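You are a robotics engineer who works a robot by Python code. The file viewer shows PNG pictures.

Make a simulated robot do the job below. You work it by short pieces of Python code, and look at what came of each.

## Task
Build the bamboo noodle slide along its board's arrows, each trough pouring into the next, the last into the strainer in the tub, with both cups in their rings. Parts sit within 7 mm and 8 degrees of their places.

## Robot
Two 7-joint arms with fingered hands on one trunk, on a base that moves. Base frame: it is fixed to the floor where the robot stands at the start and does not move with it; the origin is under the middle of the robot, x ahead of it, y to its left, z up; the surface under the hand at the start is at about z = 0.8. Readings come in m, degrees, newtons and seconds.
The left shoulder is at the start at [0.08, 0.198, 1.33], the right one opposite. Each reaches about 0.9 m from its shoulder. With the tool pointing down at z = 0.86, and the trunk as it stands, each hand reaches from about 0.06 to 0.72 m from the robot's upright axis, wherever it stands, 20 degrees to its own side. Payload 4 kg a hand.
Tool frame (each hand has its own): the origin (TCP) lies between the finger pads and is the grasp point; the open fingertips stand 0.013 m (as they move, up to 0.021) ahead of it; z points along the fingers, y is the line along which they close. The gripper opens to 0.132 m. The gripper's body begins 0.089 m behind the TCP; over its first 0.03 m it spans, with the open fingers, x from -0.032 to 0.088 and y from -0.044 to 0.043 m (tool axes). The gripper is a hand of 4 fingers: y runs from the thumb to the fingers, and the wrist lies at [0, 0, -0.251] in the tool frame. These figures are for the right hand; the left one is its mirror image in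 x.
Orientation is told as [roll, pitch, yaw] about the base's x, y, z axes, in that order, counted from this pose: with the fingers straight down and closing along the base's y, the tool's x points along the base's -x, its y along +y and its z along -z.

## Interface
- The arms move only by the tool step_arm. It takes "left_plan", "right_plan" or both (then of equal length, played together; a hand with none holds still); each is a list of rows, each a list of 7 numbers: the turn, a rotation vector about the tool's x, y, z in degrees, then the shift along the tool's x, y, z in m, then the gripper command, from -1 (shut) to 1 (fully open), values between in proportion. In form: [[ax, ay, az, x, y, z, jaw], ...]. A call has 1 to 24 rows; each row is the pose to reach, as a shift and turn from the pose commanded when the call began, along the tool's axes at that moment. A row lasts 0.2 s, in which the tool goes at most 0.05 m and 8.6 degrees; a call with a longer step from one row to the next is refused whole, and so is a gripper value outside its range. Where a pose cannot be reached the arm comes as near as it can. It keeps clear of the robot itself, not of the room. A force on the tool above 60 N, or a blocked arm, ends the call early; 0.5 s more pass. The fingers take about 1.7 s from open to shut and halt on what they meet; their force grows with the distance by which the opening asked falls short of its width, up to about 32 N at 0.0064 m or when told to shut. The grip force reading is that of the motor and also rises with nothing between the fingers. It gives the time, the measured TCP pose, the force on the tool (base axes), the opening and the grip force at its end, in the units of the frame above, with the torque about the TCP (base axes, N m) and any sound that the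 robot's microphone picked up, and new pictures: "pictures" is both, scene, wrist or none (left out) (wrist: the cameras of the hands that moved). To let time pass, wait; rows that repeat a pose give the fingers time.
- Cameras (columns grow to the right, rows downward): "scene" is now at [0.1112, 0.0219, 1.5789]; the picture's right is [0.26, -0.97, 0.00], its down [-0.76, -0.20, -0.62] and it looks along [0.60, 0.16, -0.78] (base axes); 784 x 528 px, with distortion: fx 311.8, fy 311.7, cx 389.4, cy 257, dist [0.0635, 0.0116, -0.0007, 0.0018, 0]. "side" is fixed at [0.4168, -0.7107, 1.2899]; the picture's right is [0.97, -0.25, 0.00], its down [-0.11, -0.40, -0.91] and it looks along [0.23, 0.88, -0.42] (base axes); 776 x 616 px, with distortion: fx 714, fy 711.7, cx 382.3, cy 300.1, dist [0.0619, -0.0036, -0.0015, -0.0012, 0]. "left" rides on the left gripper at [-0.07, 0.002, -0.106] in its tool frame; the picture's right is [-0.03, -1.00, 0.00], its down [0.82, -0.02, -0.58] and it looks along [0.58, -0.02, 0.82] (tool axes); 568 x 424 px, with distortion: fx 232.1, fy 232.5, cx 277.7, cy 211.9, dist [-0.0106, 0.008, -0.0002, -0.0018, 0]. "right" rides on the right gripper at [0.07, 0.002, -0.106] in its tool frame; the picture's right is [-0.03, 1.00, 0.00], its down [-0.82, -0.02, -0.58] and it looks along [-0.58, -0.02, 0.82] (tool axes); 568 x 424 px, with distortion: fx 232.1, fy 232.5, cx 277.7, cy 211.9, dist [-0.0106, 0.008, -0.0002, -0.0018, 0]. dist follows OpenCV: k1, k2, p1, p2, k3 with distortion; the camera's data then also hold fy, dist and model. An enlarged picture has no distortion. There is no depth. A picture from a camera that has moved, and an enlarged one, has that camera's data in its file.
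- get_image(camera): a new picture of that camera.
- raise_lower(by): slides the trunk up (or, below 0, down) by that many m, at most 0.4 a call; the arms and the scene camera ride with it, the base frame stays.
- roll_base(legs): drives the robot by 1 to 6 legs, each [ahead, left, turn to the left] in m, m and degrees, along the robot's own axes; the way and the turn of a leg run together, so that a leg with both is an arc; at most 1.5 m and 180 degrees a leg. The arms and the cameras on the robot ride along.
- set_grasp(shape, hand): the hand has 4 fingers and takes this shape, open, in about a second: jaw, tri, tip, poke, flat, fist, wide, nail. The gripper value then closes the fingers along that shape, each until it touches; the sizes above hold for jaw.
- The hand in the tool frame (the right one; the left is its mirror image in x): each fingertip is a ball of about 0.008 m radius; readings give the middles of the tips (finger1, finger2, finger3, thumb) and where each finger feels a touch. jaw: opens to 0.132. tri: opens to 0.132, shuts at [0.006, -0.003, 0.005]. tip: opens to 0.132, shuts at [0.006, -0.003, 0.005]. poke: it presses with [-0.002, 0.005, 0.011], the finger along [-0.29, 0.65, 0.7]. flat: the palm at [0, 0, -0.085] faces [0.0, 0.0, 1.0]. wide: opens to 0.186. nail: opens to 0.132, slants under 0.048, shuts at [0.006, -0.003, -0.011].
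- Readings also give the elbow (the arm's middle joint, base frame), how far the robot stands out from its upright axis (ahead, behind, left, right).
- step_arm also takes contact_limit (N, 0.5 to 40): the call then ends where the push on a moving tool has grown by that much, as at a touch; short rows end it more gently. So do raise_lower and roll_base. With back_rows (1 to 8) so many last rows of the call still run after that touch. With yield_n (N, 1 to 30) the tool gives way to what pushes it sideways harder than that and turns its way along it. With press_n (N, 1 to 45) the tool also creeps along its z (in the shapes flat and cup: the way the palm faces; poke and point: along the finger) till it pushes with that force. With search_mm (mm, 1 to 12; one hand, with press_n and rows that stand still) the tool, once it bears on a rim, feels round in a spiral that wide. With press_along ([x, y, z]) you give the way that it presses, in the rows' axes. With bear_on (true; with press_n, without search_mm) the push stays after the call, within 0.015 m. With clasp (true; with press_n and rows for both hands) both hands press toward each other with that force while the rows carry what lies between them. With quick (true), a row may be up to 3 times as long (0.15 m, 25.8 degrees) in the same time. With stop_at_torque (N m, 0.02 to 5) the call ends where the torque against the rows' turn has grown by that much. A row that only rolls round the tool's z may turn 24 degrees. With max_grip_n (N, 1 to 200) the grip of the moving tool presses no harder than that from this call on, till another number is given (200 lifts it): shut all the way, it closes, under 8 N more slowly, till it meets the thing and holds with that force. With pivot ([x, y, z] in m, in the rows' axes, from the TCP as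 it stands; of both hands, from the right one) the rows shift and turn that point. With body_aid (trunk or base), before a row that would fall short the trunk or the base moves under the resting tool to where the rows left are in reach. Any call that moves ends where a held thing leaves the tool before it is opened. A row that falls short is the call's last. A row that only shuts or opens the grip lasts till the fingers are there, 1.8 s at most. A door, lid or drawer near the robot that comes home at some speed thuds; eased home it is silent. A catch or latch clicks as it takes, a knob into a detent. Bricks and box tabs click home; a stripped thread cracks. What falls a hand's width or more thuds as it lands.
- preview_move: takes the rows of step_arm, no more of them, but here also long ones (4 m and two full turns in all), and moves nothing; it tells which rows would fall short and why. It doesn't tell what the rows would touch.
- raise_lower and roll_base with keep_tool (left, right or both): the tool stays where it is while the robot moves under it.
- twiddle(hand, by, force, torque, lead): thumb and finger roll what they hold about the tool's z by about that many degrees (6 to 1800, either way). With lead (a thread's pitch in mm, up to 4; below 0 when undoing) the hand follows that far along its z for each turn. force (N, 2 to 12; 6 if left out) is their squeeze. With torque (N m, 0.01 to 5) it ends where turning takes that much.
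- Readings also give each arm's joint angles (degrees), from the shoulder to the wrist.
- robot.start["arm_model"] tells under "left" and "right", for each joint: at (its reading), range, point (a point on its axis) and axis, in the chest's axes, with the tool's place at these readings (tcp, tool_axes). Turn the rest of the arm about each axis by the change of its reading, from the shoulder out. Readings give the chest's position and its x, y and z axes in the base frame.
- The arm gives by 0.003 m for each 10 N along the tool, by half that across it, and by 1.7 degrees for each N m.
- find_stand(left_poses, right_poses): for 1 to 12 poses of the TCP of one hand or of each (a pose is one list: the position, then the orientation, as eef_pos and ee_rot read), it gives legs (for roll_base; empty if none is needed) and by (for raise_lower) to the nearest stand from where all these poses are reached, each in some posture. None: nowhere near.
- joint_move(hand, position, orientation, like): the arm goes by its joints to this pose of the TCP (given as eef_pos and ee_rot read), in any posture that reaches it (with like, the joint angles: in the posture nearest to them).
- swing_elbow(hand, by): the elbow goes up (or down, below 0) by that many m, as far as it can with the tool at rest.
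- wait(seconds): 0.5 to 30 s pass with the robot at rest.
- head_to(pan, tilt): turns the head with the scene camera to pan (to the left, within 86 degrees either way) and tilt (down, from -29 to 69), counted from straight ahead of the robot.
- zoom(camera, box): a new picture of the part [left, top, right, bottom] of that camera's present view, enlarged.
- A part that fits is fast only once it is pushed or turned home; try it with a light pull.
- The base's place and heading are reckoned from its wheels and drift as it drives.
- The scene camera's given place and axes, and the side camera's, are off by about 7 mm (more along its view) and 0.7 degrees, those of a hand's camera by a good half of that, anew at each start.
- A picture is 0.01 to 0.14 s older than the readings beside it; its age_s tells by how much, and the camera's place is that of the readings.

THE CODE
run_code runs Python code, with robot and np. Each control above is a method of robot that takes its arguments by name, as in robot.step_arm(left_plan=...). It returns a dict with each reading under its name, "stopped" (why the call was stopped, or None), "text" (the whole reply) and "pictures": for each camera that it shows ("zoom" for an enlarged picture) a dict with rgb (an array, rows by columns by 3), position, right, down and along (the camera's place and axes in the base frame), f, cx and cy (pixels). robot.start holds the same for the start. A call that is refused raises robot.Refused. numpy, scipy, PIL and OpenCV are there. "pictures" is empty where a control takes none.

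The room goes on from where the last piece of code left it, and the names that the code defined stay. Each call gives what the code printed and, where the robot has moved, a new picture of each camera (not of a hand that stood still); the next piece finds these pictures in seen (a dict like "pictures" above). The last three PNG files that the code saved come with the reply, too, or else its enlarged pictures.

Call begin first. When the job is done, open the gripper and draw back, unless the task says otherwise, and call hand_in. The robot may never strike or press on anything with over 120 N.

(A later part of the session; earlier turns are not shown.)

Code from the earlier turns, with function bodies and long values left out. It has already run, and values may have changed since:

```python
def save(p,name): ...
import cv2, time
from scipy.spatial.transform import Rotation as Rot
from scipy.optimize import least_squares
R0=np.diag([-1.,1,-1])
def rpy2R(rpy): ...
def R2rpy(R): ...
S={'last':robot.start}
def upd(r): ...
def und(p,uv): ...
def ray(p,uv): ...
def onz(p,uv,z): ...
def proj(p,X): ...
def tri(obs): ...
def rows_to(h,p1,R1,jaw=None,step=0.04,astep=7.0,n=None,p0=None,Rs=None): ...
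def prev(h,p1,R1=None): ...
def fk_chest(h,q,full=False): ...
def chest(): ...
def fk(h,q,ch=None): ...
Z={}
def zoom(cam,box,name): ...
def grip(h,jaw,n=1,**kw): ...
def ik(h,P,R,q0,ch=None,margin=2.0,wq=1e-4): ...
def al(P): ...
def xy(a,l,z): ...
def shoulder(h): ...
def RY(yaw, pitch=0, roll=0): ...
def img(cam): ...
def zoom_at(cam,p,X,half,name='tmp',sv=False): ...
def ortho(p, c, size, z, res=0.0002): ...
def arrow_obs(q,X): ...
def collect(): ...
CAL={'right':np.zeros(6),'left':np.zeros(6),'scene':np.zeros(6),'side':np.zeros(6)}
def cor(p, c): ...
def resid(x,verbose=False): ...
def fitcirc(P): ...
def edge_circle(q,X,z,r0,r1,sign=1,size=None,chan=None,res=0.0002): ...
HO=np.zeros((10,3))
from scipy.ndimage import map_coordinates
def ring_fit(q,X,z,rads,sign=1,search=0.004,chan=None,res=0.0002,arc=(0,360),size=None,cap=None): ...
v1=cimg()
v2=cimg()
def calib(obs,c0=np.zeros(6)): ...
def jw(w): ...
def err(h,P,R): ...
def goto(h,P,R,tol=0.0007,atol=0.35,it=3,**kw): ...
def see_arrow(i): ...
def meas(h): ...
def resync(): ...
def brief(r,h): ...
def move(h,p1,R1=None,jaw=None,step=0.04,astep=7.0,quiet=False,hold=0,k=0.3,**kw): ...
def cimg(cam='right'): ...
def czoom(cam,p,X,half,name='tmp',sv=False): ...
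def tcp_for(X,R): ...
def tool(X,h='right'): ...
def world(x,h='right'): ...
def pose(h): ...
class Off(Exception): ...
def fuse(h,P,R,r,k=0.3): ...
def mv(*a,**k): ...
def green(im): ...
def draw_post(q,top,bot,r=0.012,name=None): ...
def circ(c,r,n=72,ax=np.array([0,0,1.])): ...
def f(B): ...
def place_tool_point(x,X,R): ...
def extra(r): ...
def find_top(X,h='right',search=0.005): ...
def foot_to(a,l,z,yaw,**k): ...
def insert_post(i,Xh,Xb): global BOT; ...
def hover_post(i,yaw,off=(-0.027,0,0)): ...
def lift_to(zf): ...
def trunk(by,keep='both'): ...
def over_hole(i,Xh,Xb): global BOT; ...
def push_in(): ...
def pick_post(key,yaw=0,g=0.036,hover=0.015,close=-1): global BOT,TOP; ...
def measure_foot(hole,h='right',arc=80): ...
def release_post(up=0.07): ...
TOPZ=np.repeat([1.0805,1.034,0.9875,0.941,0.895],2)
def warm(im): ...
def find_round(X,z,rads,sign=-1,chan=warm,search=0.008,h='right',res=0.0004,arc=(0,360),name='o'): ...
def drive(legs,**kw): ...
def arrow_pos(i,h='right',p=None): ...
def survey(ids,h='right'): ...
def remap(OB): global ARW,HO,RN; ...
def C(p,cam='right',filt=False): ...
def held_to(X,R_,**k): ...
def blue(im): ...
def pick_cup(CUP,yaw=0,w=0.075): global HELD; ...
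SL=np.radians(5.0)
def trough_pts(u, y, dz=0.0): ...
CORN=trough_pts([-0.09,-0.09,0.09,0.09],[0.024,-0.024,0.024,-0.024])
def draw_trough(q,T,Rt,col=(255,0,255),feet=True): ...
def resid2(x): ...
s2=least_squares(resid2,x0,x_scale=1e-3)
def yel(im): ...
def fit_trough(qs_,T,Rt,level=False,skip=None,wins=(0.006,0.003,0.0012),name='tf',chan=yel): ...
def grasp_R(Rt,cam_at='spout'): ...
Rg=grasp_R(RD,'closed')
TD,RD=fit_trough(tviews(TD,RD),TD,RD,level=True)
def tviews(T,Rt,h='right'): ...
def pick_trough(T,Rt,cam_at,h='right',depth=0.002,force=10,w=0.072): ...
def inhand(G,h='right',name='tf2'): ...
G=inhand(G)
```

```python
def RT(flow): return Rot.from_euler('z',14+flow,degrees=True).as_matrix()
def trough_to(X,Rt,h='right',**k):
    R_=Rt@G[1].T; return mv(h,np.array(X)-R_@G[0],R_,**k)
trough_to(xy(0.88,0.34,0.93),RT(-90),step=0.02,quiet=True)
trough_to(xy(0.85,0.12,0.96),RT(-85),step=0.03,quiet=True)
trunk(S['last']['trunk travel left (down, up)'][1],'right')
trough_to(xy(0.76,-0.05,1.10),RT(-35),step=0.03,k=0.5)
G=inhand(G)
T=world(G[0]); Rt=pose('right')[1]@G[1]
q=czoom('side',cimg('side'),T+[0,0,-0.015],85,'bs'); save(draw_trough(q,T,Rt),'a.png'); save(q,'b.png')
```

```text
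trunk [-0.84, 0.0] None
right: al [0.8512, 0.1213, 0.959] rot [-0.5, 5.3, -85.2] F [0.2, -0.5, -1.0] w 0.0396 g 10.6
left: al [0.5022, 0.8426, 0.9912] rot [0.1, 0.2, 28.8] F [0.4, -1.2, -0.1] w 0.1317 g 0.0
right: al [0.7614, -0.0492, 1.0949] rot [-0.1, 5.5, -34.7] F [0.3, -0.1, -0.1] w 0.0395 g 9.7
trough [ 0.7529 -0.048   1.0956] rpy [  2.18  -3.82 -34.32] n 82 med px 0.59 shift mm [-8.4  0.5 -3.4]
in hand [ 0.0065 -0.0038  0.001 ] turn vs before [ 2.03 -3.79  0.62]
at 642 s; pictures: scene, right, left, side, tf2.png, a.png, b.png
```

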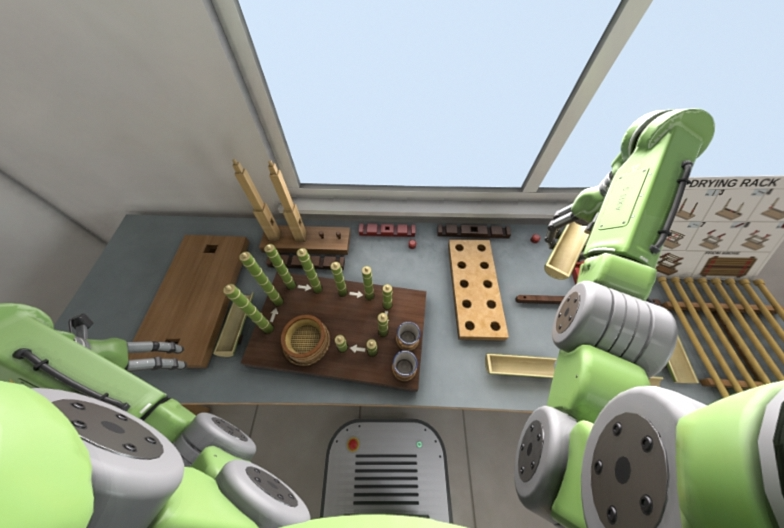

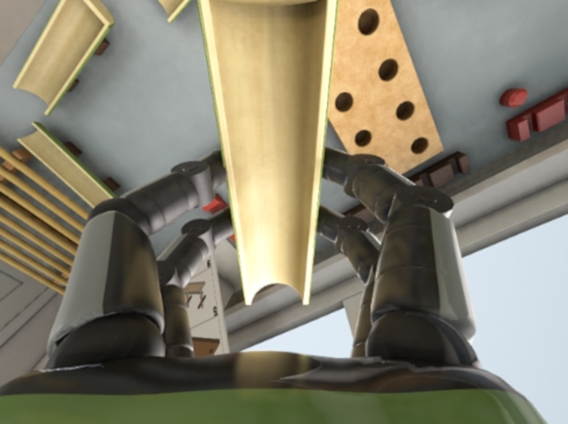

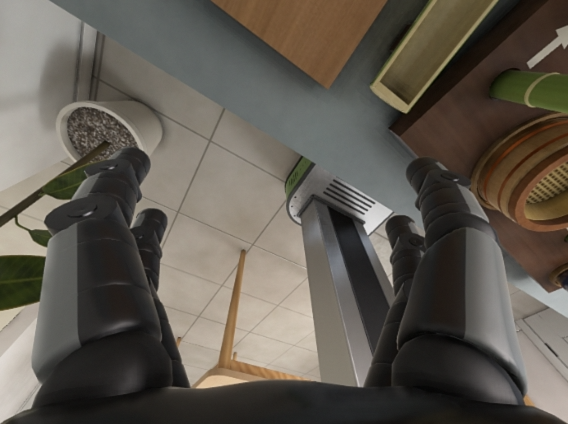

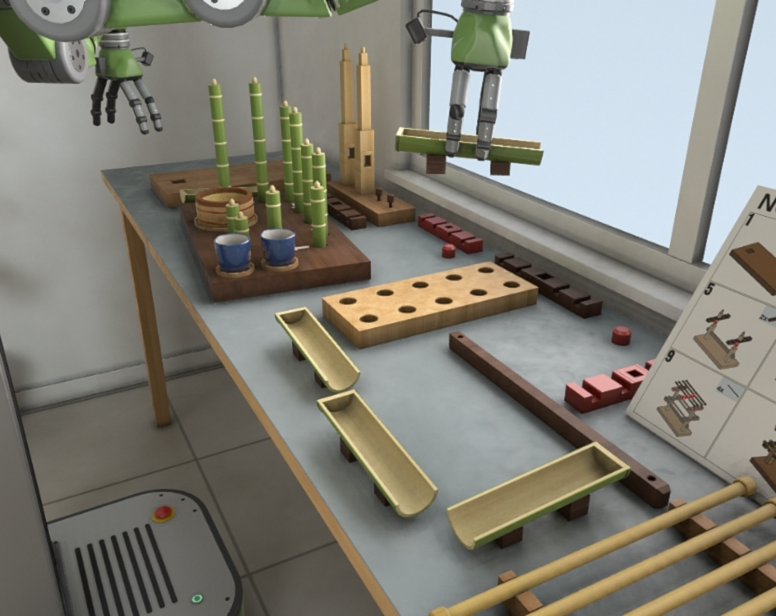

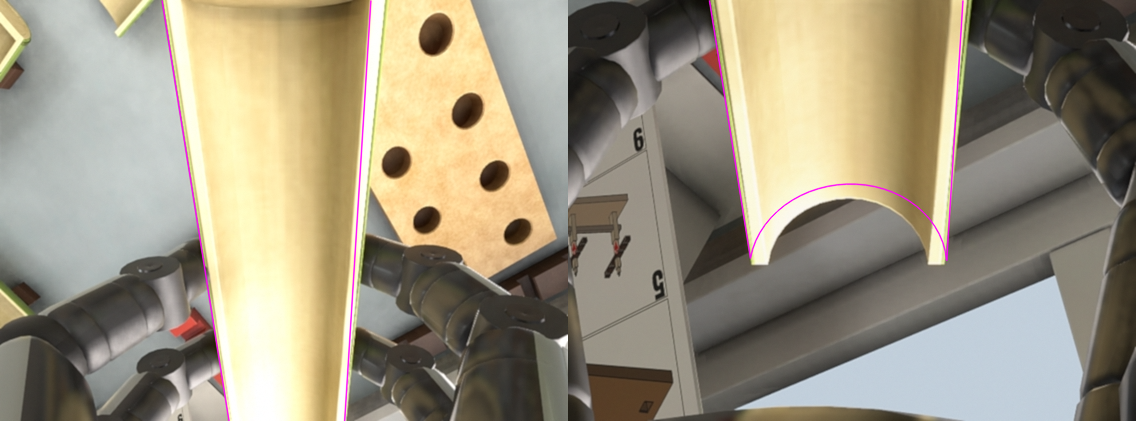

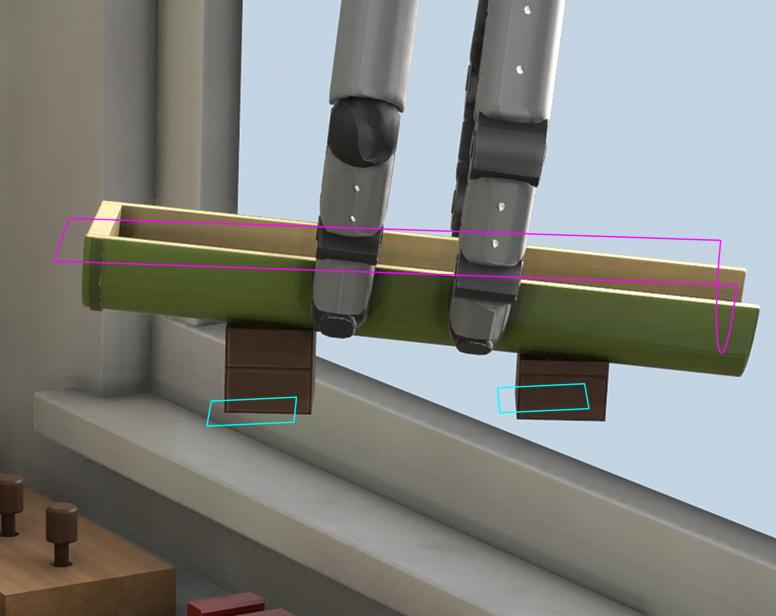

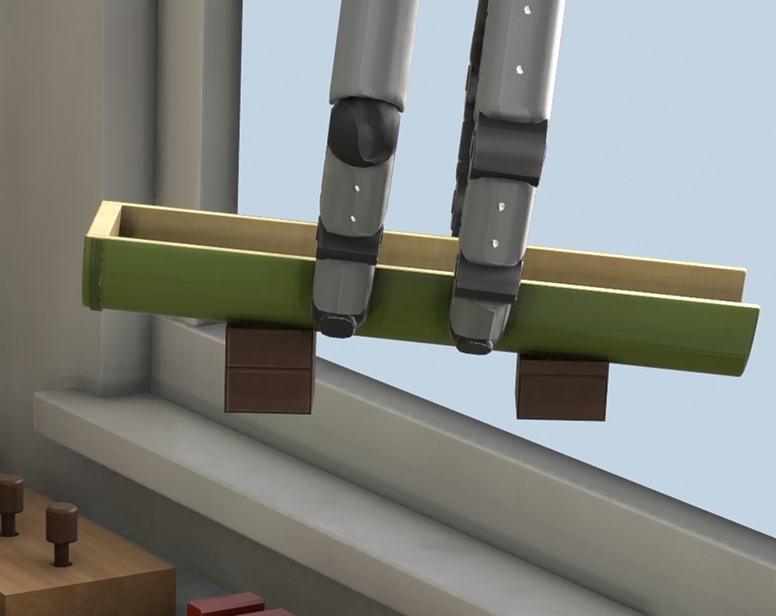

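```python
q=Z['bs']; uvc=np.array([(104,201),(85,236),(746,268),(759,306)]); uvf=np.array([(225,412),(311,414),(517,419),(605,421)])
Rt0=RT(-35); T0=xy(0.76,-0.05,1.10)
def f(x):
    T=T0+x[:3]; Rt=Rt0@Rot.from_rotvec(x[3:6]).as_matrix(); ox,fz,w,sp=x[6:10]
    F=np.array([[ox-sp-w,-w,fz],[ox-sp+w,-w,fz],[ox+sp-w,-w,fz],[ox+sp+w,-w,fz]])
    return np.r_[(proj(q,T+CORN@Rt.T)-uvc).ravel(),(proj(q,T+F@Rt.T)-uvf).ravel()]
s=least_squares(f,np.r_[np.zeros(6),0,-0.043,0.012,0.04],x_scale=1e-3); print(s.x[:3],np.degrees(s.x[3:6]),s.x[6:],s.fun.round(1))
G=(np.array([-0.0011,-0.0013,-0.0032]),(Rot.from_euler('y',SL).as_matrix()@R0).T)
trough_to(xy(0.66,-0.15,0.92),RT(-20),step=0.03,k=0.5)
G=inhand(G)
```

```text
[ 0.0029  0.0049 -0.0065] [-0.0506 -0.1508 -0.64  ] [-0.     -0.0427  0.0119  0.0401] [-0.   0.2  0.  -0.3  0.1 -0.2 -0.1  0.3 -0.   0.2  0.   0.2  0.  -0.2 -0.  -0.2]
right: al [0.6575, -0.1489, 0.9161] rot [0.1, 5.1, -20.1] F [-0.1, 0.4, -0.3] w 0.0395 g 10.3
trough [ 0.6587 -0.1493  0.919 ] rpy [  1.03  -0.78 -20.18] n 98 med px 0.2 shift mm [-0.7  0.8 -0.5]
in hand [-0.0004 -0.0006 -0.0026] turn vs before [ 0.98 -0.84 -0.12]
at 645 s; pictures: scene, right, side, tf2.png
```

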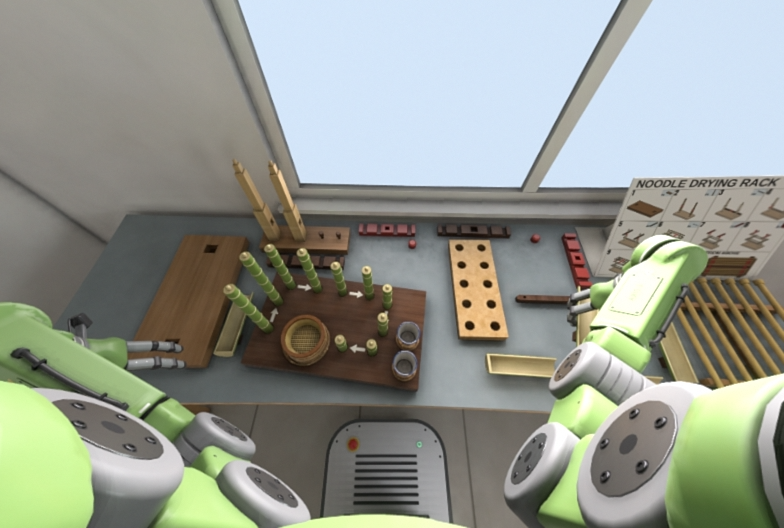

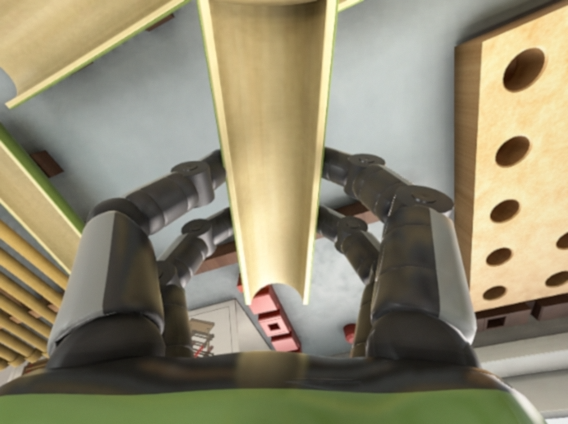

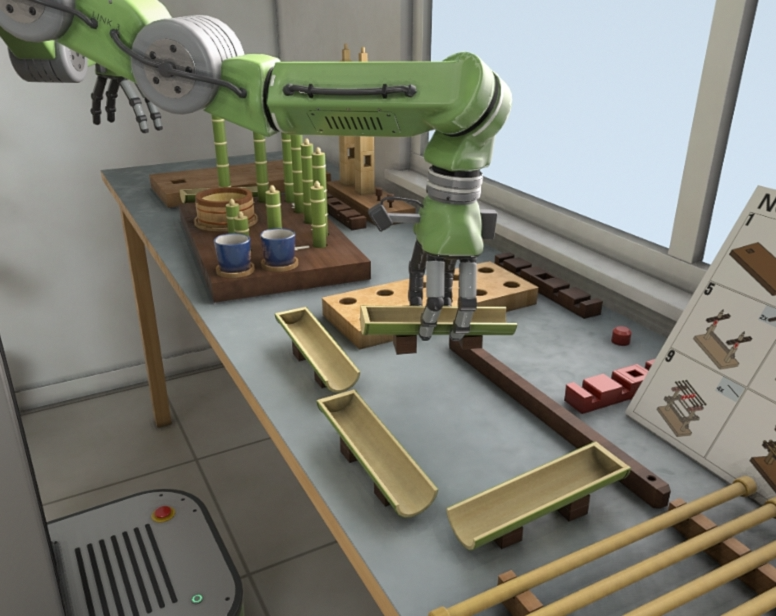

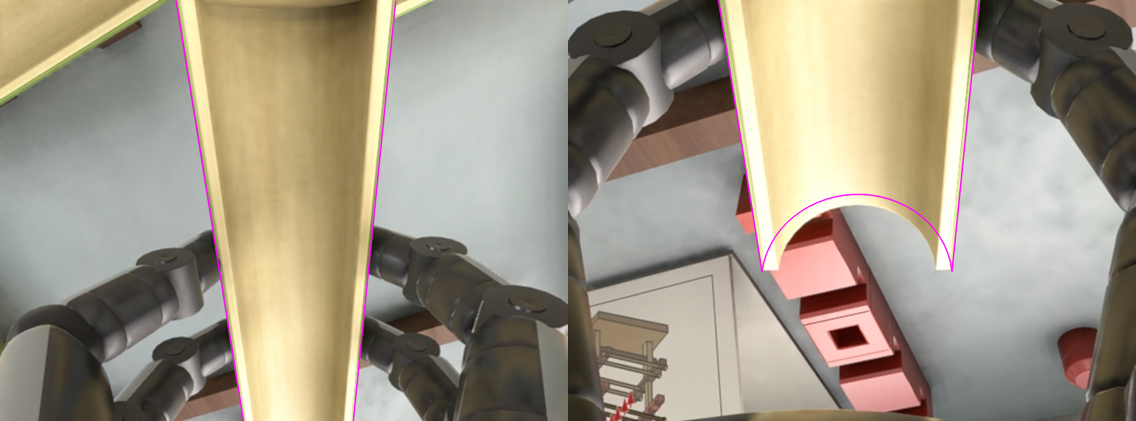

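```python
FOOTZ=-0.0427
def mkG(t,roll,pitch,yaw,cam_at):
    Rg=grasp_R(np.eye(3),cam_at); return (np.array(t),Rg.T@Rot.from_euler('xyz',[roll,pitch,yaw],degrees=True).as_matrix())
G=mkG([-0.0007,-0.0008,-0.003],0.6,-0.55,-0.08,'closed')
def slot(k,A=None,B=None):
    A=np.r_[HO[2*k,:2],TOPZ[2*k]] if A is None else A; B=np.r_[HO[2*k+1,:2],TOPZ[2*k]] if B is None else B
    d=B-A; Rt=Rot.from_euler('z',np.arctan2(d[1],d[0])).as_matrix(); return (A+B)/2+[0,0,-FOOTZ],Rt,A,B
T5,R5,A,B=slot(4); print(al(T5),np.degrees(np.arctan2(R5[1,0],R5[0,0]))-14)
trough_to(xy(0.66,-0.05,1.0),RT(20),step=0.03,quiet=True)
trough_to(xy(0.64,0.12,1.01),RT(83),step=0.03,quiet=True)
trough_to(xy(0.56,0.30,1.01),R5,step=0.03,quiet=True)
trough_to(T5+R5@[0,0.062,0]+[0,0,0.06],R5,step=0.025,k=0.5)
trough_to(T5+R5@[0,0.062,0]+[0,0,0.03],R5,step=0.015,k=0.5)
A2,v1=find_top(A); B2,v2=find_top(B); save(np.hstack([v1,v2]),'v.png'); print(np.linalg.norm(A2-B2))
```

```text
[0.5949 0.4227 0.9377] 82.82142344279421
right: al [0.6488, 0.0356, 1.0029] rot [-0.7, 5.5, 51.7] F [0.4, -0.2, 0.2] w 0.0395 g 10.2 STOPPED: stopped in row 6 (right hand): the arm was blocked (arm near the robot's body); the commanded pose is now the measured one
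  >> stops so far: 1
Traceback (most recent call last):
  File "code93", line 11, in <module>
    trough_to(xy(0.64,0.12,1.01),RT(83),step=0.03,quiet=True)
    ~~~~~~~~~^^^^^^^^^^^^^^^^^^^^^^^^^^^^^^^^^^^^^^^^^^^^^^^^
  File "code91", line 4, in trough_to
    R_=Rt@G[1].T; return mv(h,np.array(X)-R_@G[0],R_,**k)
                         ~~^^^^^^^^^^^^^^^^^^^^^^^^^^^^^^
  File "code30", line 13, in mv
    if r.get('stopped'): raise Off('stopped')
                         ^^^^^^^^^^^^^^^^^^^^
Off: stopped
at 649 s; pictures: scene, right, side
```

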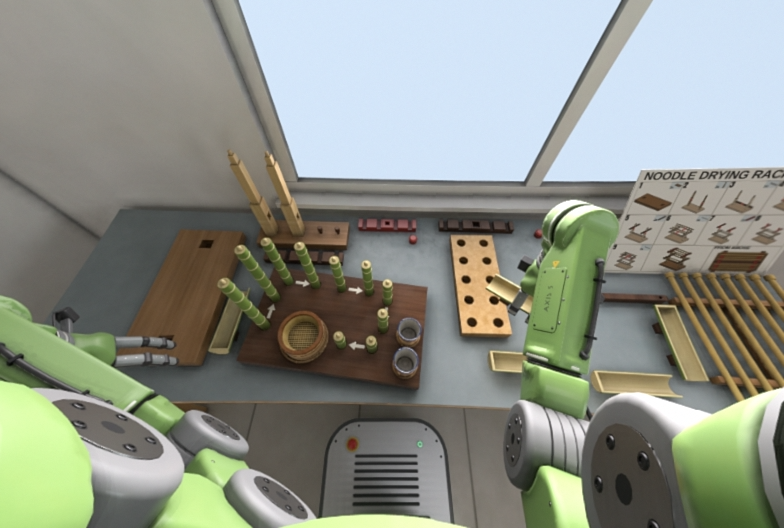

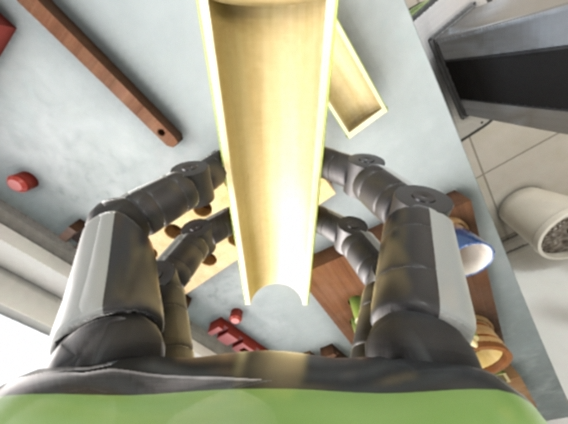

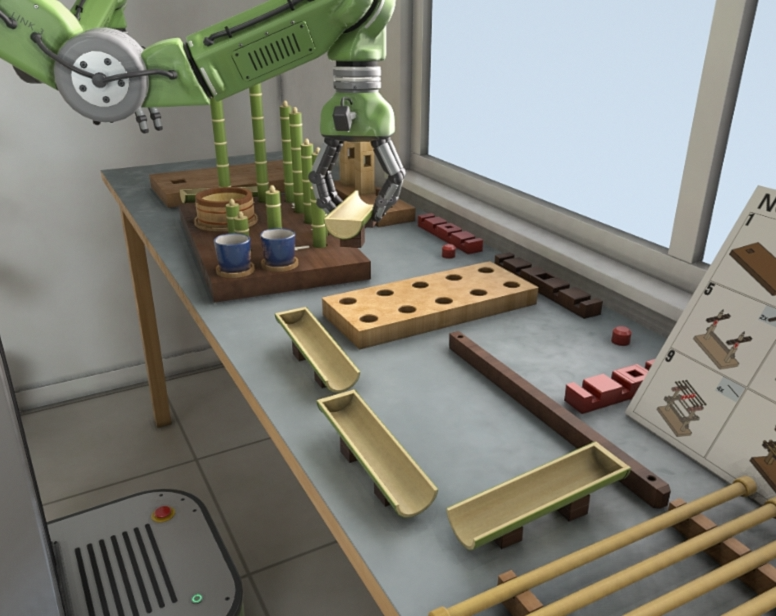

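```python
print(S['last']['right_joint angles'],S['last']['trunk travel left (down, up)'])
def reach_ok(h,p1,R1,step=0.03,astep=7):
    rows=rows_to(h,p1,R1,None,step,astep)
    if len(rows)>24: rows=rows_to(h,p1,R1,None,n=24)
    t=robot.preview_move(**{h+'_plan':[[float(x) for x in q] for q in rows]})['text'].split('\n')[0]
    return t.startswith('every row'),t
def mv(h,p1,R1=None,**k):
    R1=pose(h)[1] if R1 is None else R1
    if np.linalg.norm(np.array(p1)-pose(h)[0])>0.025:
        ok,t=reach_ok(h,p1,R1)
        if not ok: raise Off('preview: '+t)
    r=move(h,p1,R1,**k)
    if r.get('stopped'): raise Off('stopped')
    return r
trough_to(xy(0.72,0.04,0.99),RT(52),step=0.025,quiet=True)
trough_to(xy(0.72,0.16,1.01),RT(83),step=0.03,quiet=True)
trough_to(xy(0.64,0.26,1.015),R5,step=0.03,quiet=True)
print(S['last']['right_joint angles'],S['last']['trunk travel left (down, up)'])
trough_to(xy(0.57,0.36,1.01),R5,step=0.03,quiet=True)
trough_to(T5+R5@[0,0.062,0]+[0,0,0.06],R5,step=0.025,k=0.5)
trough_to(T5+R5@[0,0.062,0]+[0,0,0.03],R5,step=0.015,k=0.5)
A2,v1=find_top(A); B2,v2=find_top(B); save(np.hstack([v1,v2]),'v.png'); print(np.linalg.norm(A2-B2))
```

```text
[16.9, -38.8, 82.0, 68.0, 114.4, 147.5, -39.8] [-0.815, 0.025]
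  >> stops so far: 1
  >> stops so far: 1
  >> stops so far: 1
[-23.2, -40.3, 83.2, 69.6, 110.0, 153.0, -35.6] [-0.815, 0.025]
  >> stops so far: 1
right: al [0.5313, 0.429, 0.9947] rot [-0.6, 5.7, 82.9] F [-1.3, 0.9, 0.0] w 0.0395 g 9.8
  >> stops so far: 1
right: al [0.535, 0.4295, 0.9657] rot [-0.6, 5.6, 82.9] F [0.3, 0.2, -0.6] w 0.0395 g 10.3
  >> stops so far: 1
top [0.5908 0.3841 0.895 ] shift mm [0.9 1.2 0. ] r 0.0113 score 0.78
top [0.6007 0.4642 0.895 ] shift mm [0.8 1.8 0. ] r 0.0113 score 0.29
0.08073608234553555
at 657 s; pictures: scene, right, side, v.png
```

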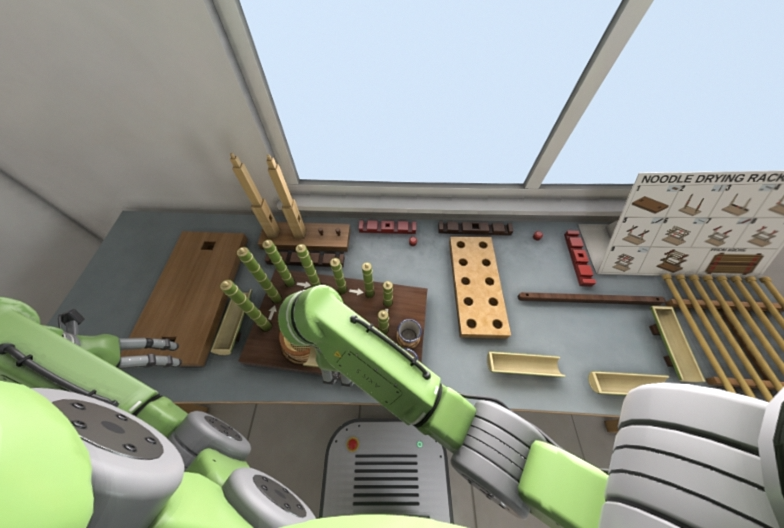

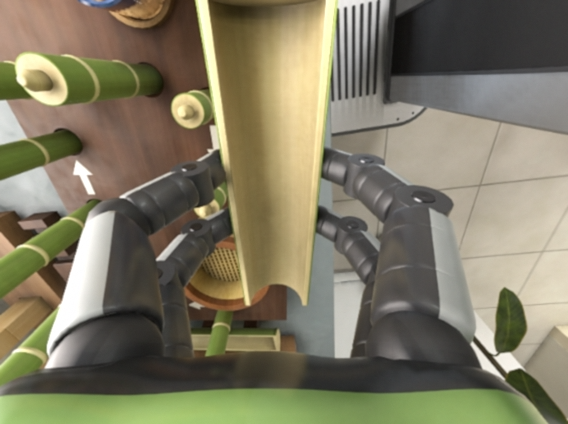

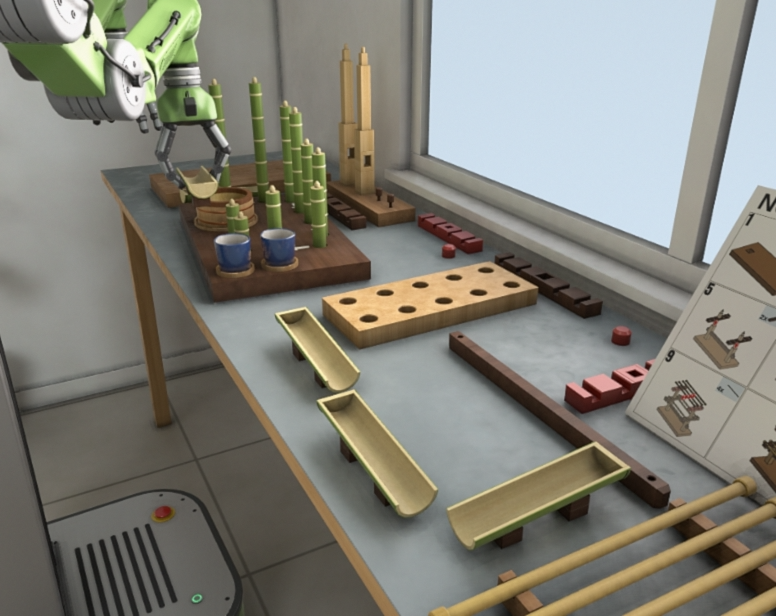

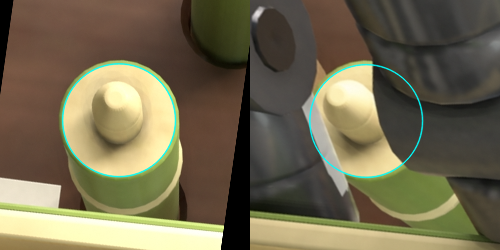

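```python
import inspect
print(al(A2),al(B2),G)
print(pose('right'))
```

```text
[0.5908 0.3841 0.895 ] [0.6007 0.4642 0.895 ] (array([-0.0007, -0.0008, -0.003 ]), array([[-0.9953, -0.0004,  0.0967],
       [-0.0014,  0.9999, -0.0105],
       [-0.0967, -0.0105, -0.9953]]))
(array([0.414 , 0.5459, 0.9652]), array([[ 0.1191, -0.9926,  0.022 ],
       [-0.9881, -0.1206, -0.0952],
       [ 0.0972, -0.0104, -0.9952]]))
at 657 s; pictures: none, as the robot has not moved
```

```python
T5,R5,_,_=slot(4,A2,B2)
print(al(T5))
trough_to(T5+[0,0,0.03],R5,k=0,step=0.02)
trough_to(T5+[0,0,0.018],R5,k=0,step=0.006,contact_limit=3)
p=cimg('side'); q=czoom('side',p,T5+[0,0,-0.02],70,'s5',False)
Tn=world(G[0],'right'); Rn=pose('right')[1]@G[1]
save(draw_trough(q,Tn,Rn),'s5.png'); save(q['rgb'],'s5raw.png')
```

```text
[0.5958 0.4241 0.9377]
right: al [0.5939, 0.4207, 0.9656] rot [-0.5, 5.5, 82.9] F [-0.1, 0.1, 0.0] w 0.0395 g 10.0
  >> stops so far: 1
right: al [0.5941, 0.4241, 0.954] rot [-0.6, 5.5, 82.9] F [0.1, 0.3, -0.7] w 0.0391 g 10.1
  >> stops so far: 1
at 660 s; pictures: scene, right, side, s5.png, s5raw.png
```

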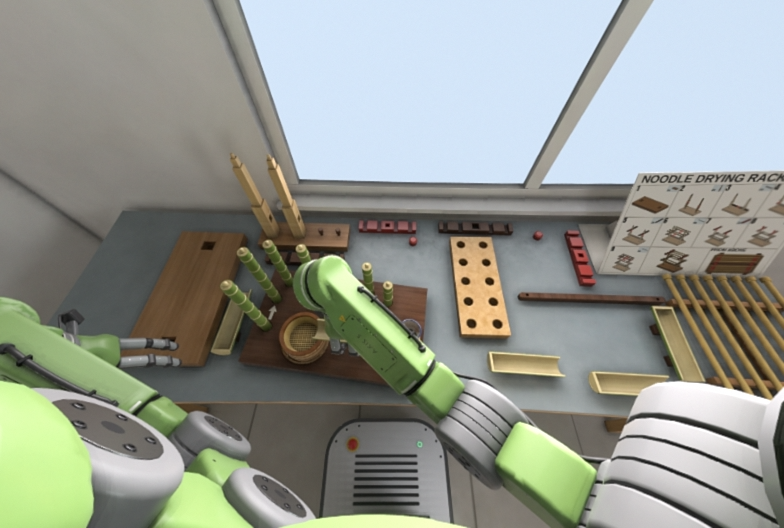

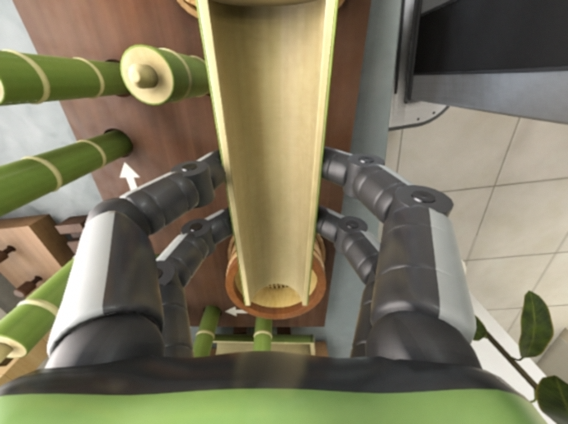

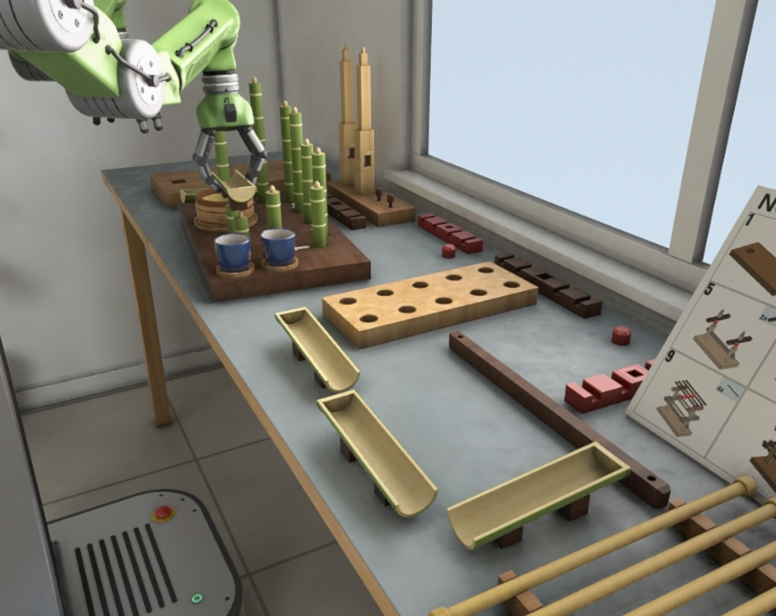

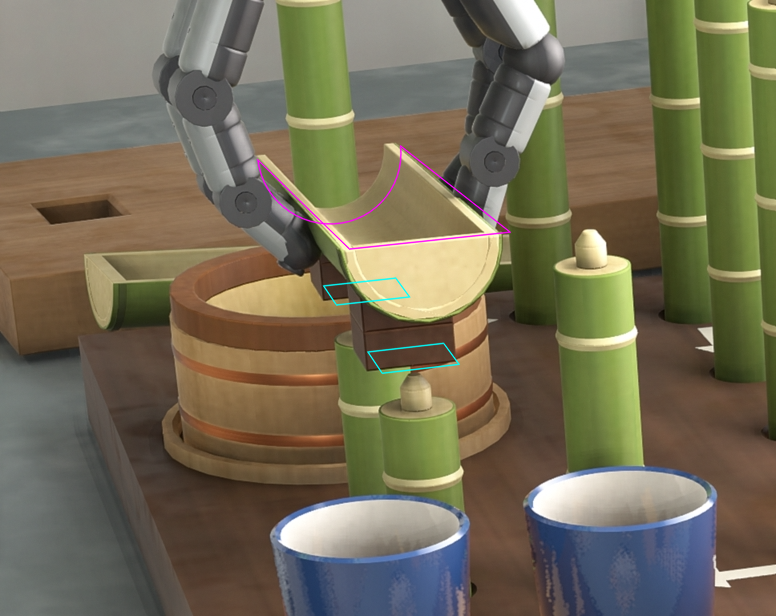

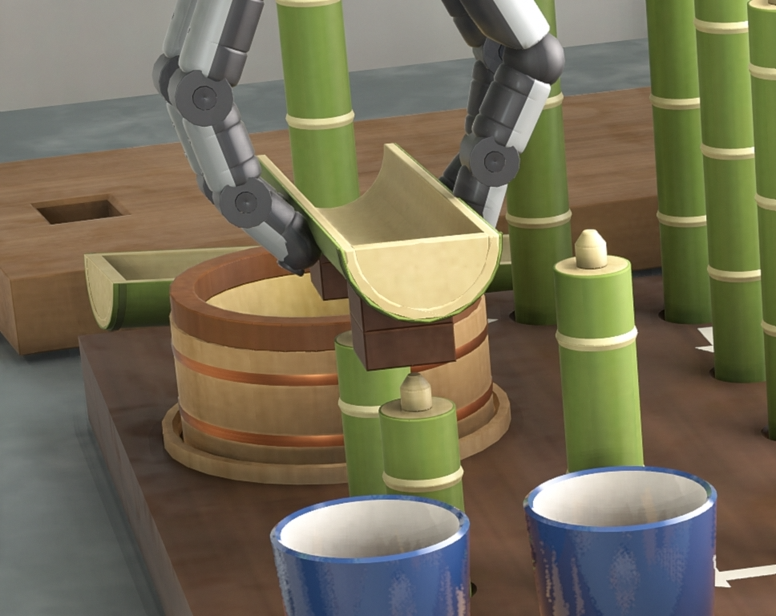

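```python
q=czoom('side',cimg('side'),T5+[0,0,-0.025],50,'s5',False)
vis=draw_trough(q,Tn,Rn)
th=np.linspace(0,2*np.pi,40)
for X in (A2,B2):
    pts=proj(q,X+np.c_[0.0115*np.cos(th),0.0115*np.sin(th),0*th]); cv2.polylines(vis,[(pts*16).astype(np.int32)],True,(255,0,0),1,cv2.LINE_AA,4)
    pts=proj(q,[X,X+[0,0,0.03]]); cv2.polylines(vis,[(pts*16).astype(np.int32)],False,(255,0,0),1,cv2.LINE_AA,4)
save(vis,'s5.png')
vs=tviews(Tn,Rn,'right')
save(np.hstack([draw_trough(v,Tn,Rn,feet=False) for v in vs]),'w5.png')
print(al(pose('right')[0]), al(np.array(meas('right')[0])))
print(S['last']['right_fingertips'] if 'right_fingertips' in S['last'] else S['last'].keys())
```

```text
[0.5949 0.4232 0.9528] [0.5941 0.4241 0.954 ]
[[0.0173, 0.0282, 0.005], [-0.0184, 0.0261, 0.0051], [-0.0173, -0.0267, 0.0048], [0.0188, -0.0275, 0.005]]
at 660 s; pictures: s5.png, w5.png
```

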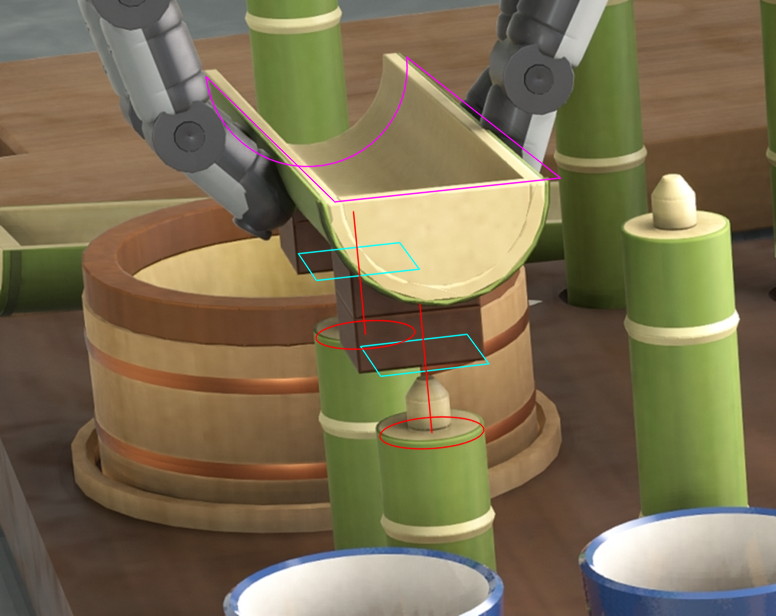

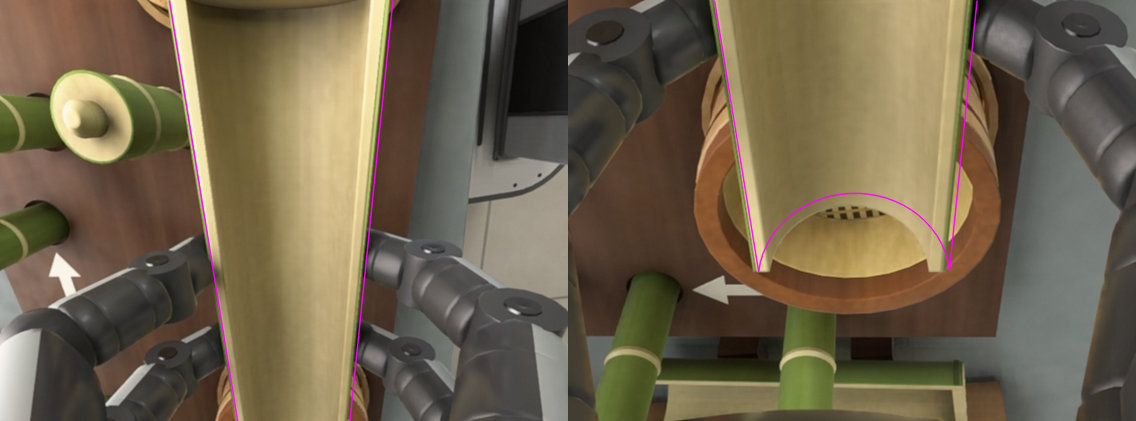

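```python
off=R5@np.array([0,-0.002,0])
trough_to(T5+off+[0,0,0.015],R5,k=0,step=0.002,contact_limit=3)
q=czoom('side',cimg('side'),T5+[0,0,-0.025],50,'s5',False); save(q['rgb'],'s5a.png')
try:
    r=trough_to(T5+off+[0,0,0.005],R5,k=0,step=0.002,contact_limit=3)
except Off as e: print('OFF',e)
q=czoom('side',cimg('side'),T5+[0,0,-0.025],50,'s5',False); save(q['rgb'],'s5b.png')
print(al(world(G[0],'right')))
```

```text
right: al [0.5966, 0.4227, 0.9496] rot [-0.5, 5.5, 82.9] F [-0.2, 0.1, -0.7] w 0.0391 g 9.9
  >> stops so far: 1
right: al [0.5963, 0.4225, 0.9395] rot [-0.5, 5.5, 82.9] F [-0.2, -0.1, -0.2] w 0.0391 g 10.2
  >> stops so far: 1
[0.5978 0.4239 0.9427]
at 662 s; pictures: scene, right, side, s5a.png, s5b.png
```

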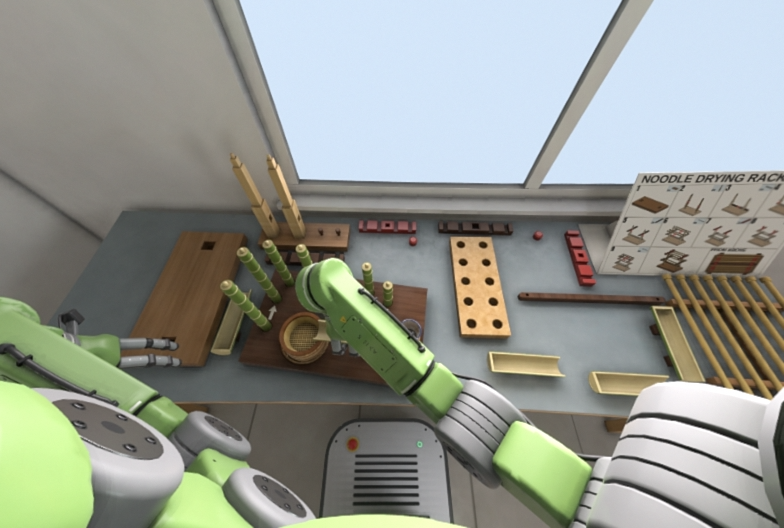

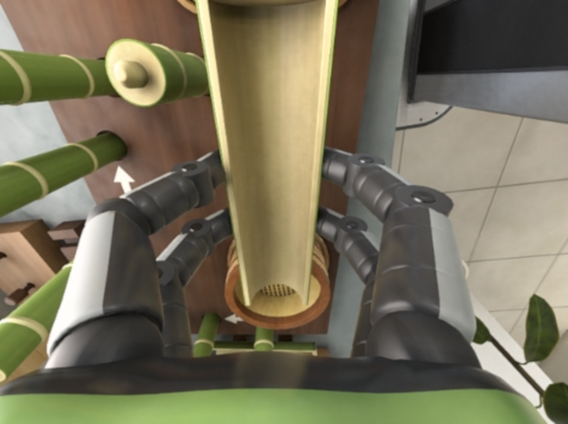

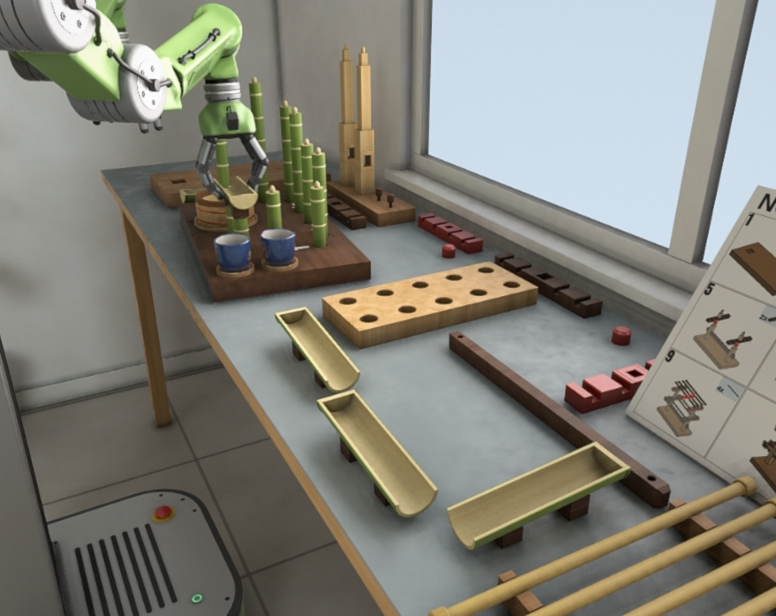

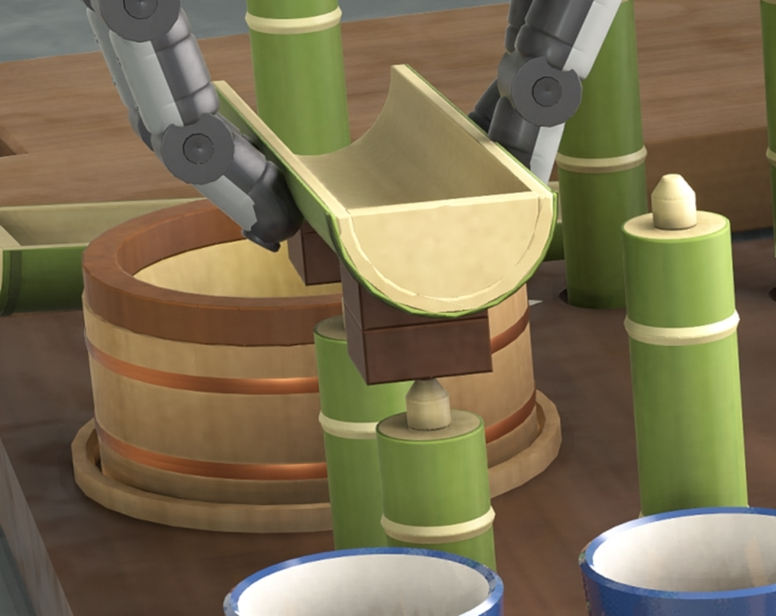

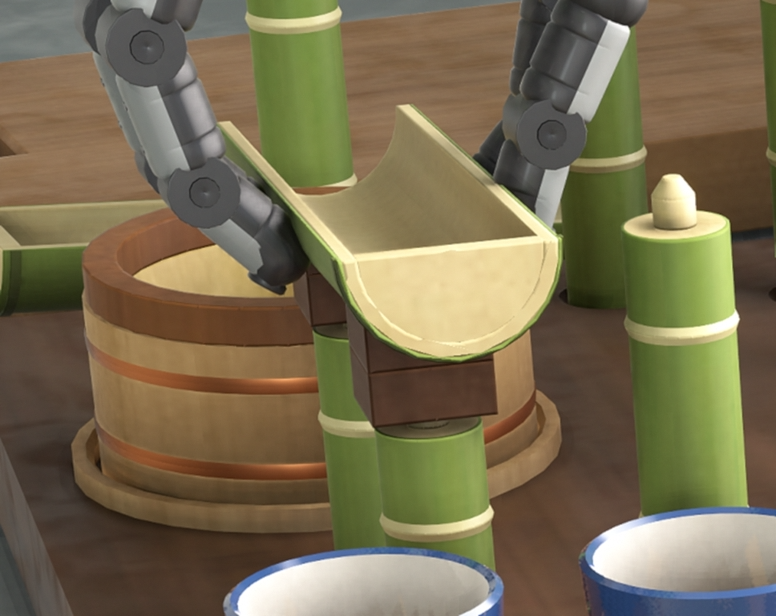

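```python
r=move('right',pose('right')[0]+[0,0,-0.007],step=0.0015,contact_limit=3,k=0)
print(al(world(G[0],'right')))
q=czoom('side',cimg('side'),T5+[0,0,-0.025],50,'s5',False); save(q['rgb'],'s5b.png')
```

```text
right: al [0.5964, 0.4242, 0.9357] rot [-0.5, 5.5, 82.9] F [0.0, -0.7, -0.4] w 0.0394 g 9.7 STOPPED: stopped in row 5 (right hand): the force on the tool changed by as much as was asked; the commanded pose now lies on the row's line, as far along as the tool got
  >> stops so far: 1
[0.5973 0.4251 0.9386]
at 664 s; pictures: scene, right, side, s5b.png
```

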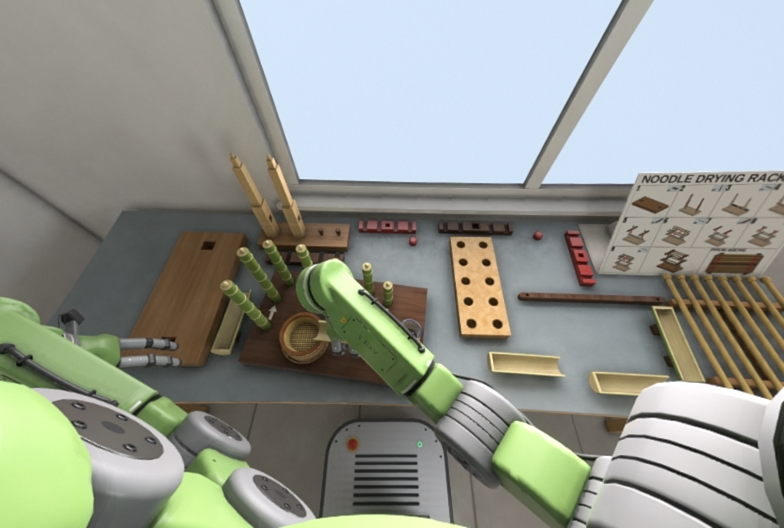

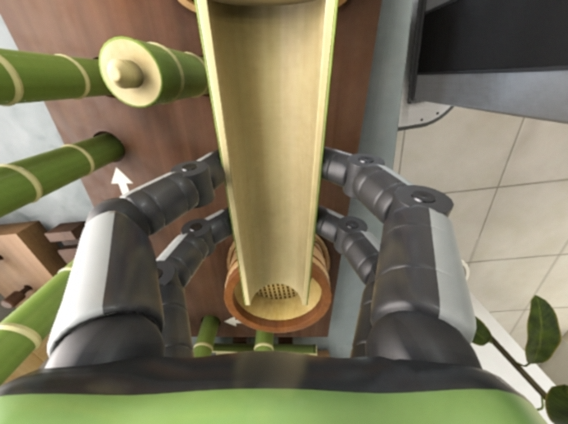

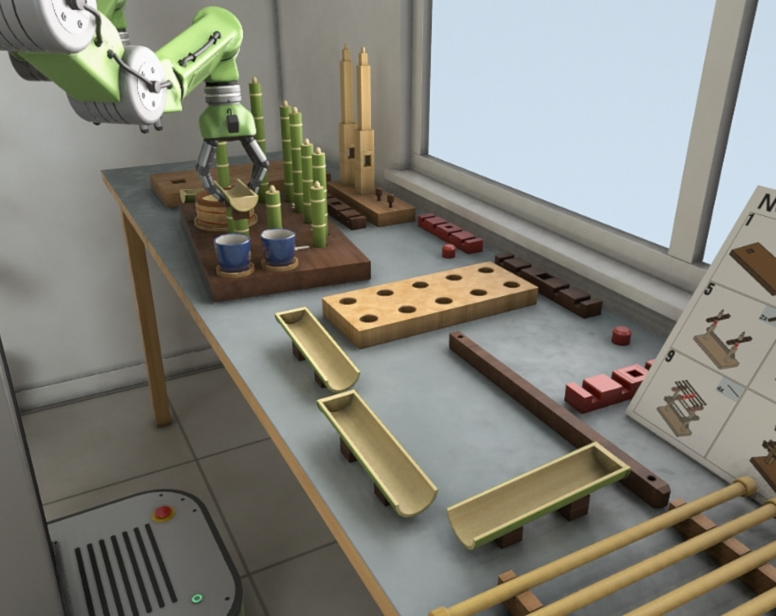

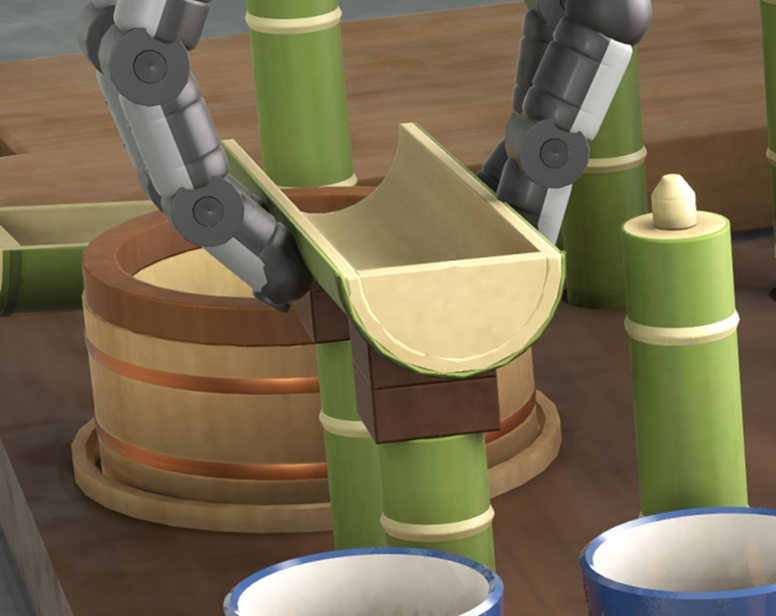

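```python
grip('right',jw(0.068),n=5)
P,R_=pose('right')
mv('right',P+[0,0,0.04],R_,step=0.008,contact_limit=3)
mv('right',P+[0,0,0.08],R_,step=0.02)
T5f,R5f=fit_trough(tviews(T5,R5,'right'),T5,R5)
q=czoom('side',cimg('side'),T5+[0,0,-0.025],50,'s5',False); save(q['rgb'],'s5b.png')
```

```text
right: al [0.5963, 0.4241, 0.9359] rot [-0.6, 5.5, 82.9] F [0.3, 0.1, 1.1] w 0.0673 g 0.0 Fm [-0.11, -0.18, -0.13]
  tips [[0.0187, 0.0408, 0.0048], [-0.0181, 0.0412, 0.0047], [-0.0188, -0.0422, 0.005], [0.0189, -0.0422, 0.005]]
  >> stops so far: 1
right: al [0.5963, 0.4232, 0.9755] rot [-0.6, 5.5, 82.9] F [0.5, 0.0, -0.4] w 0.0674 g 0.1
  >> stops so far: 1
right: al [0.5963, 0.4227, 1.0166] rot [-0.6, 5.5, 82.9] F [-0.4, 0.2, 0.1] w 0.0674 g 0.0
  >> stops so far: 1
trough [0.598  0.4272 0.9431] rpy [12.34  0.28 81.66] n 138 med px 0.31 shift mm [1.4 3.5 5.4]
at 669 s; pictures: scene, right, side, tf.png, s5b.png
```

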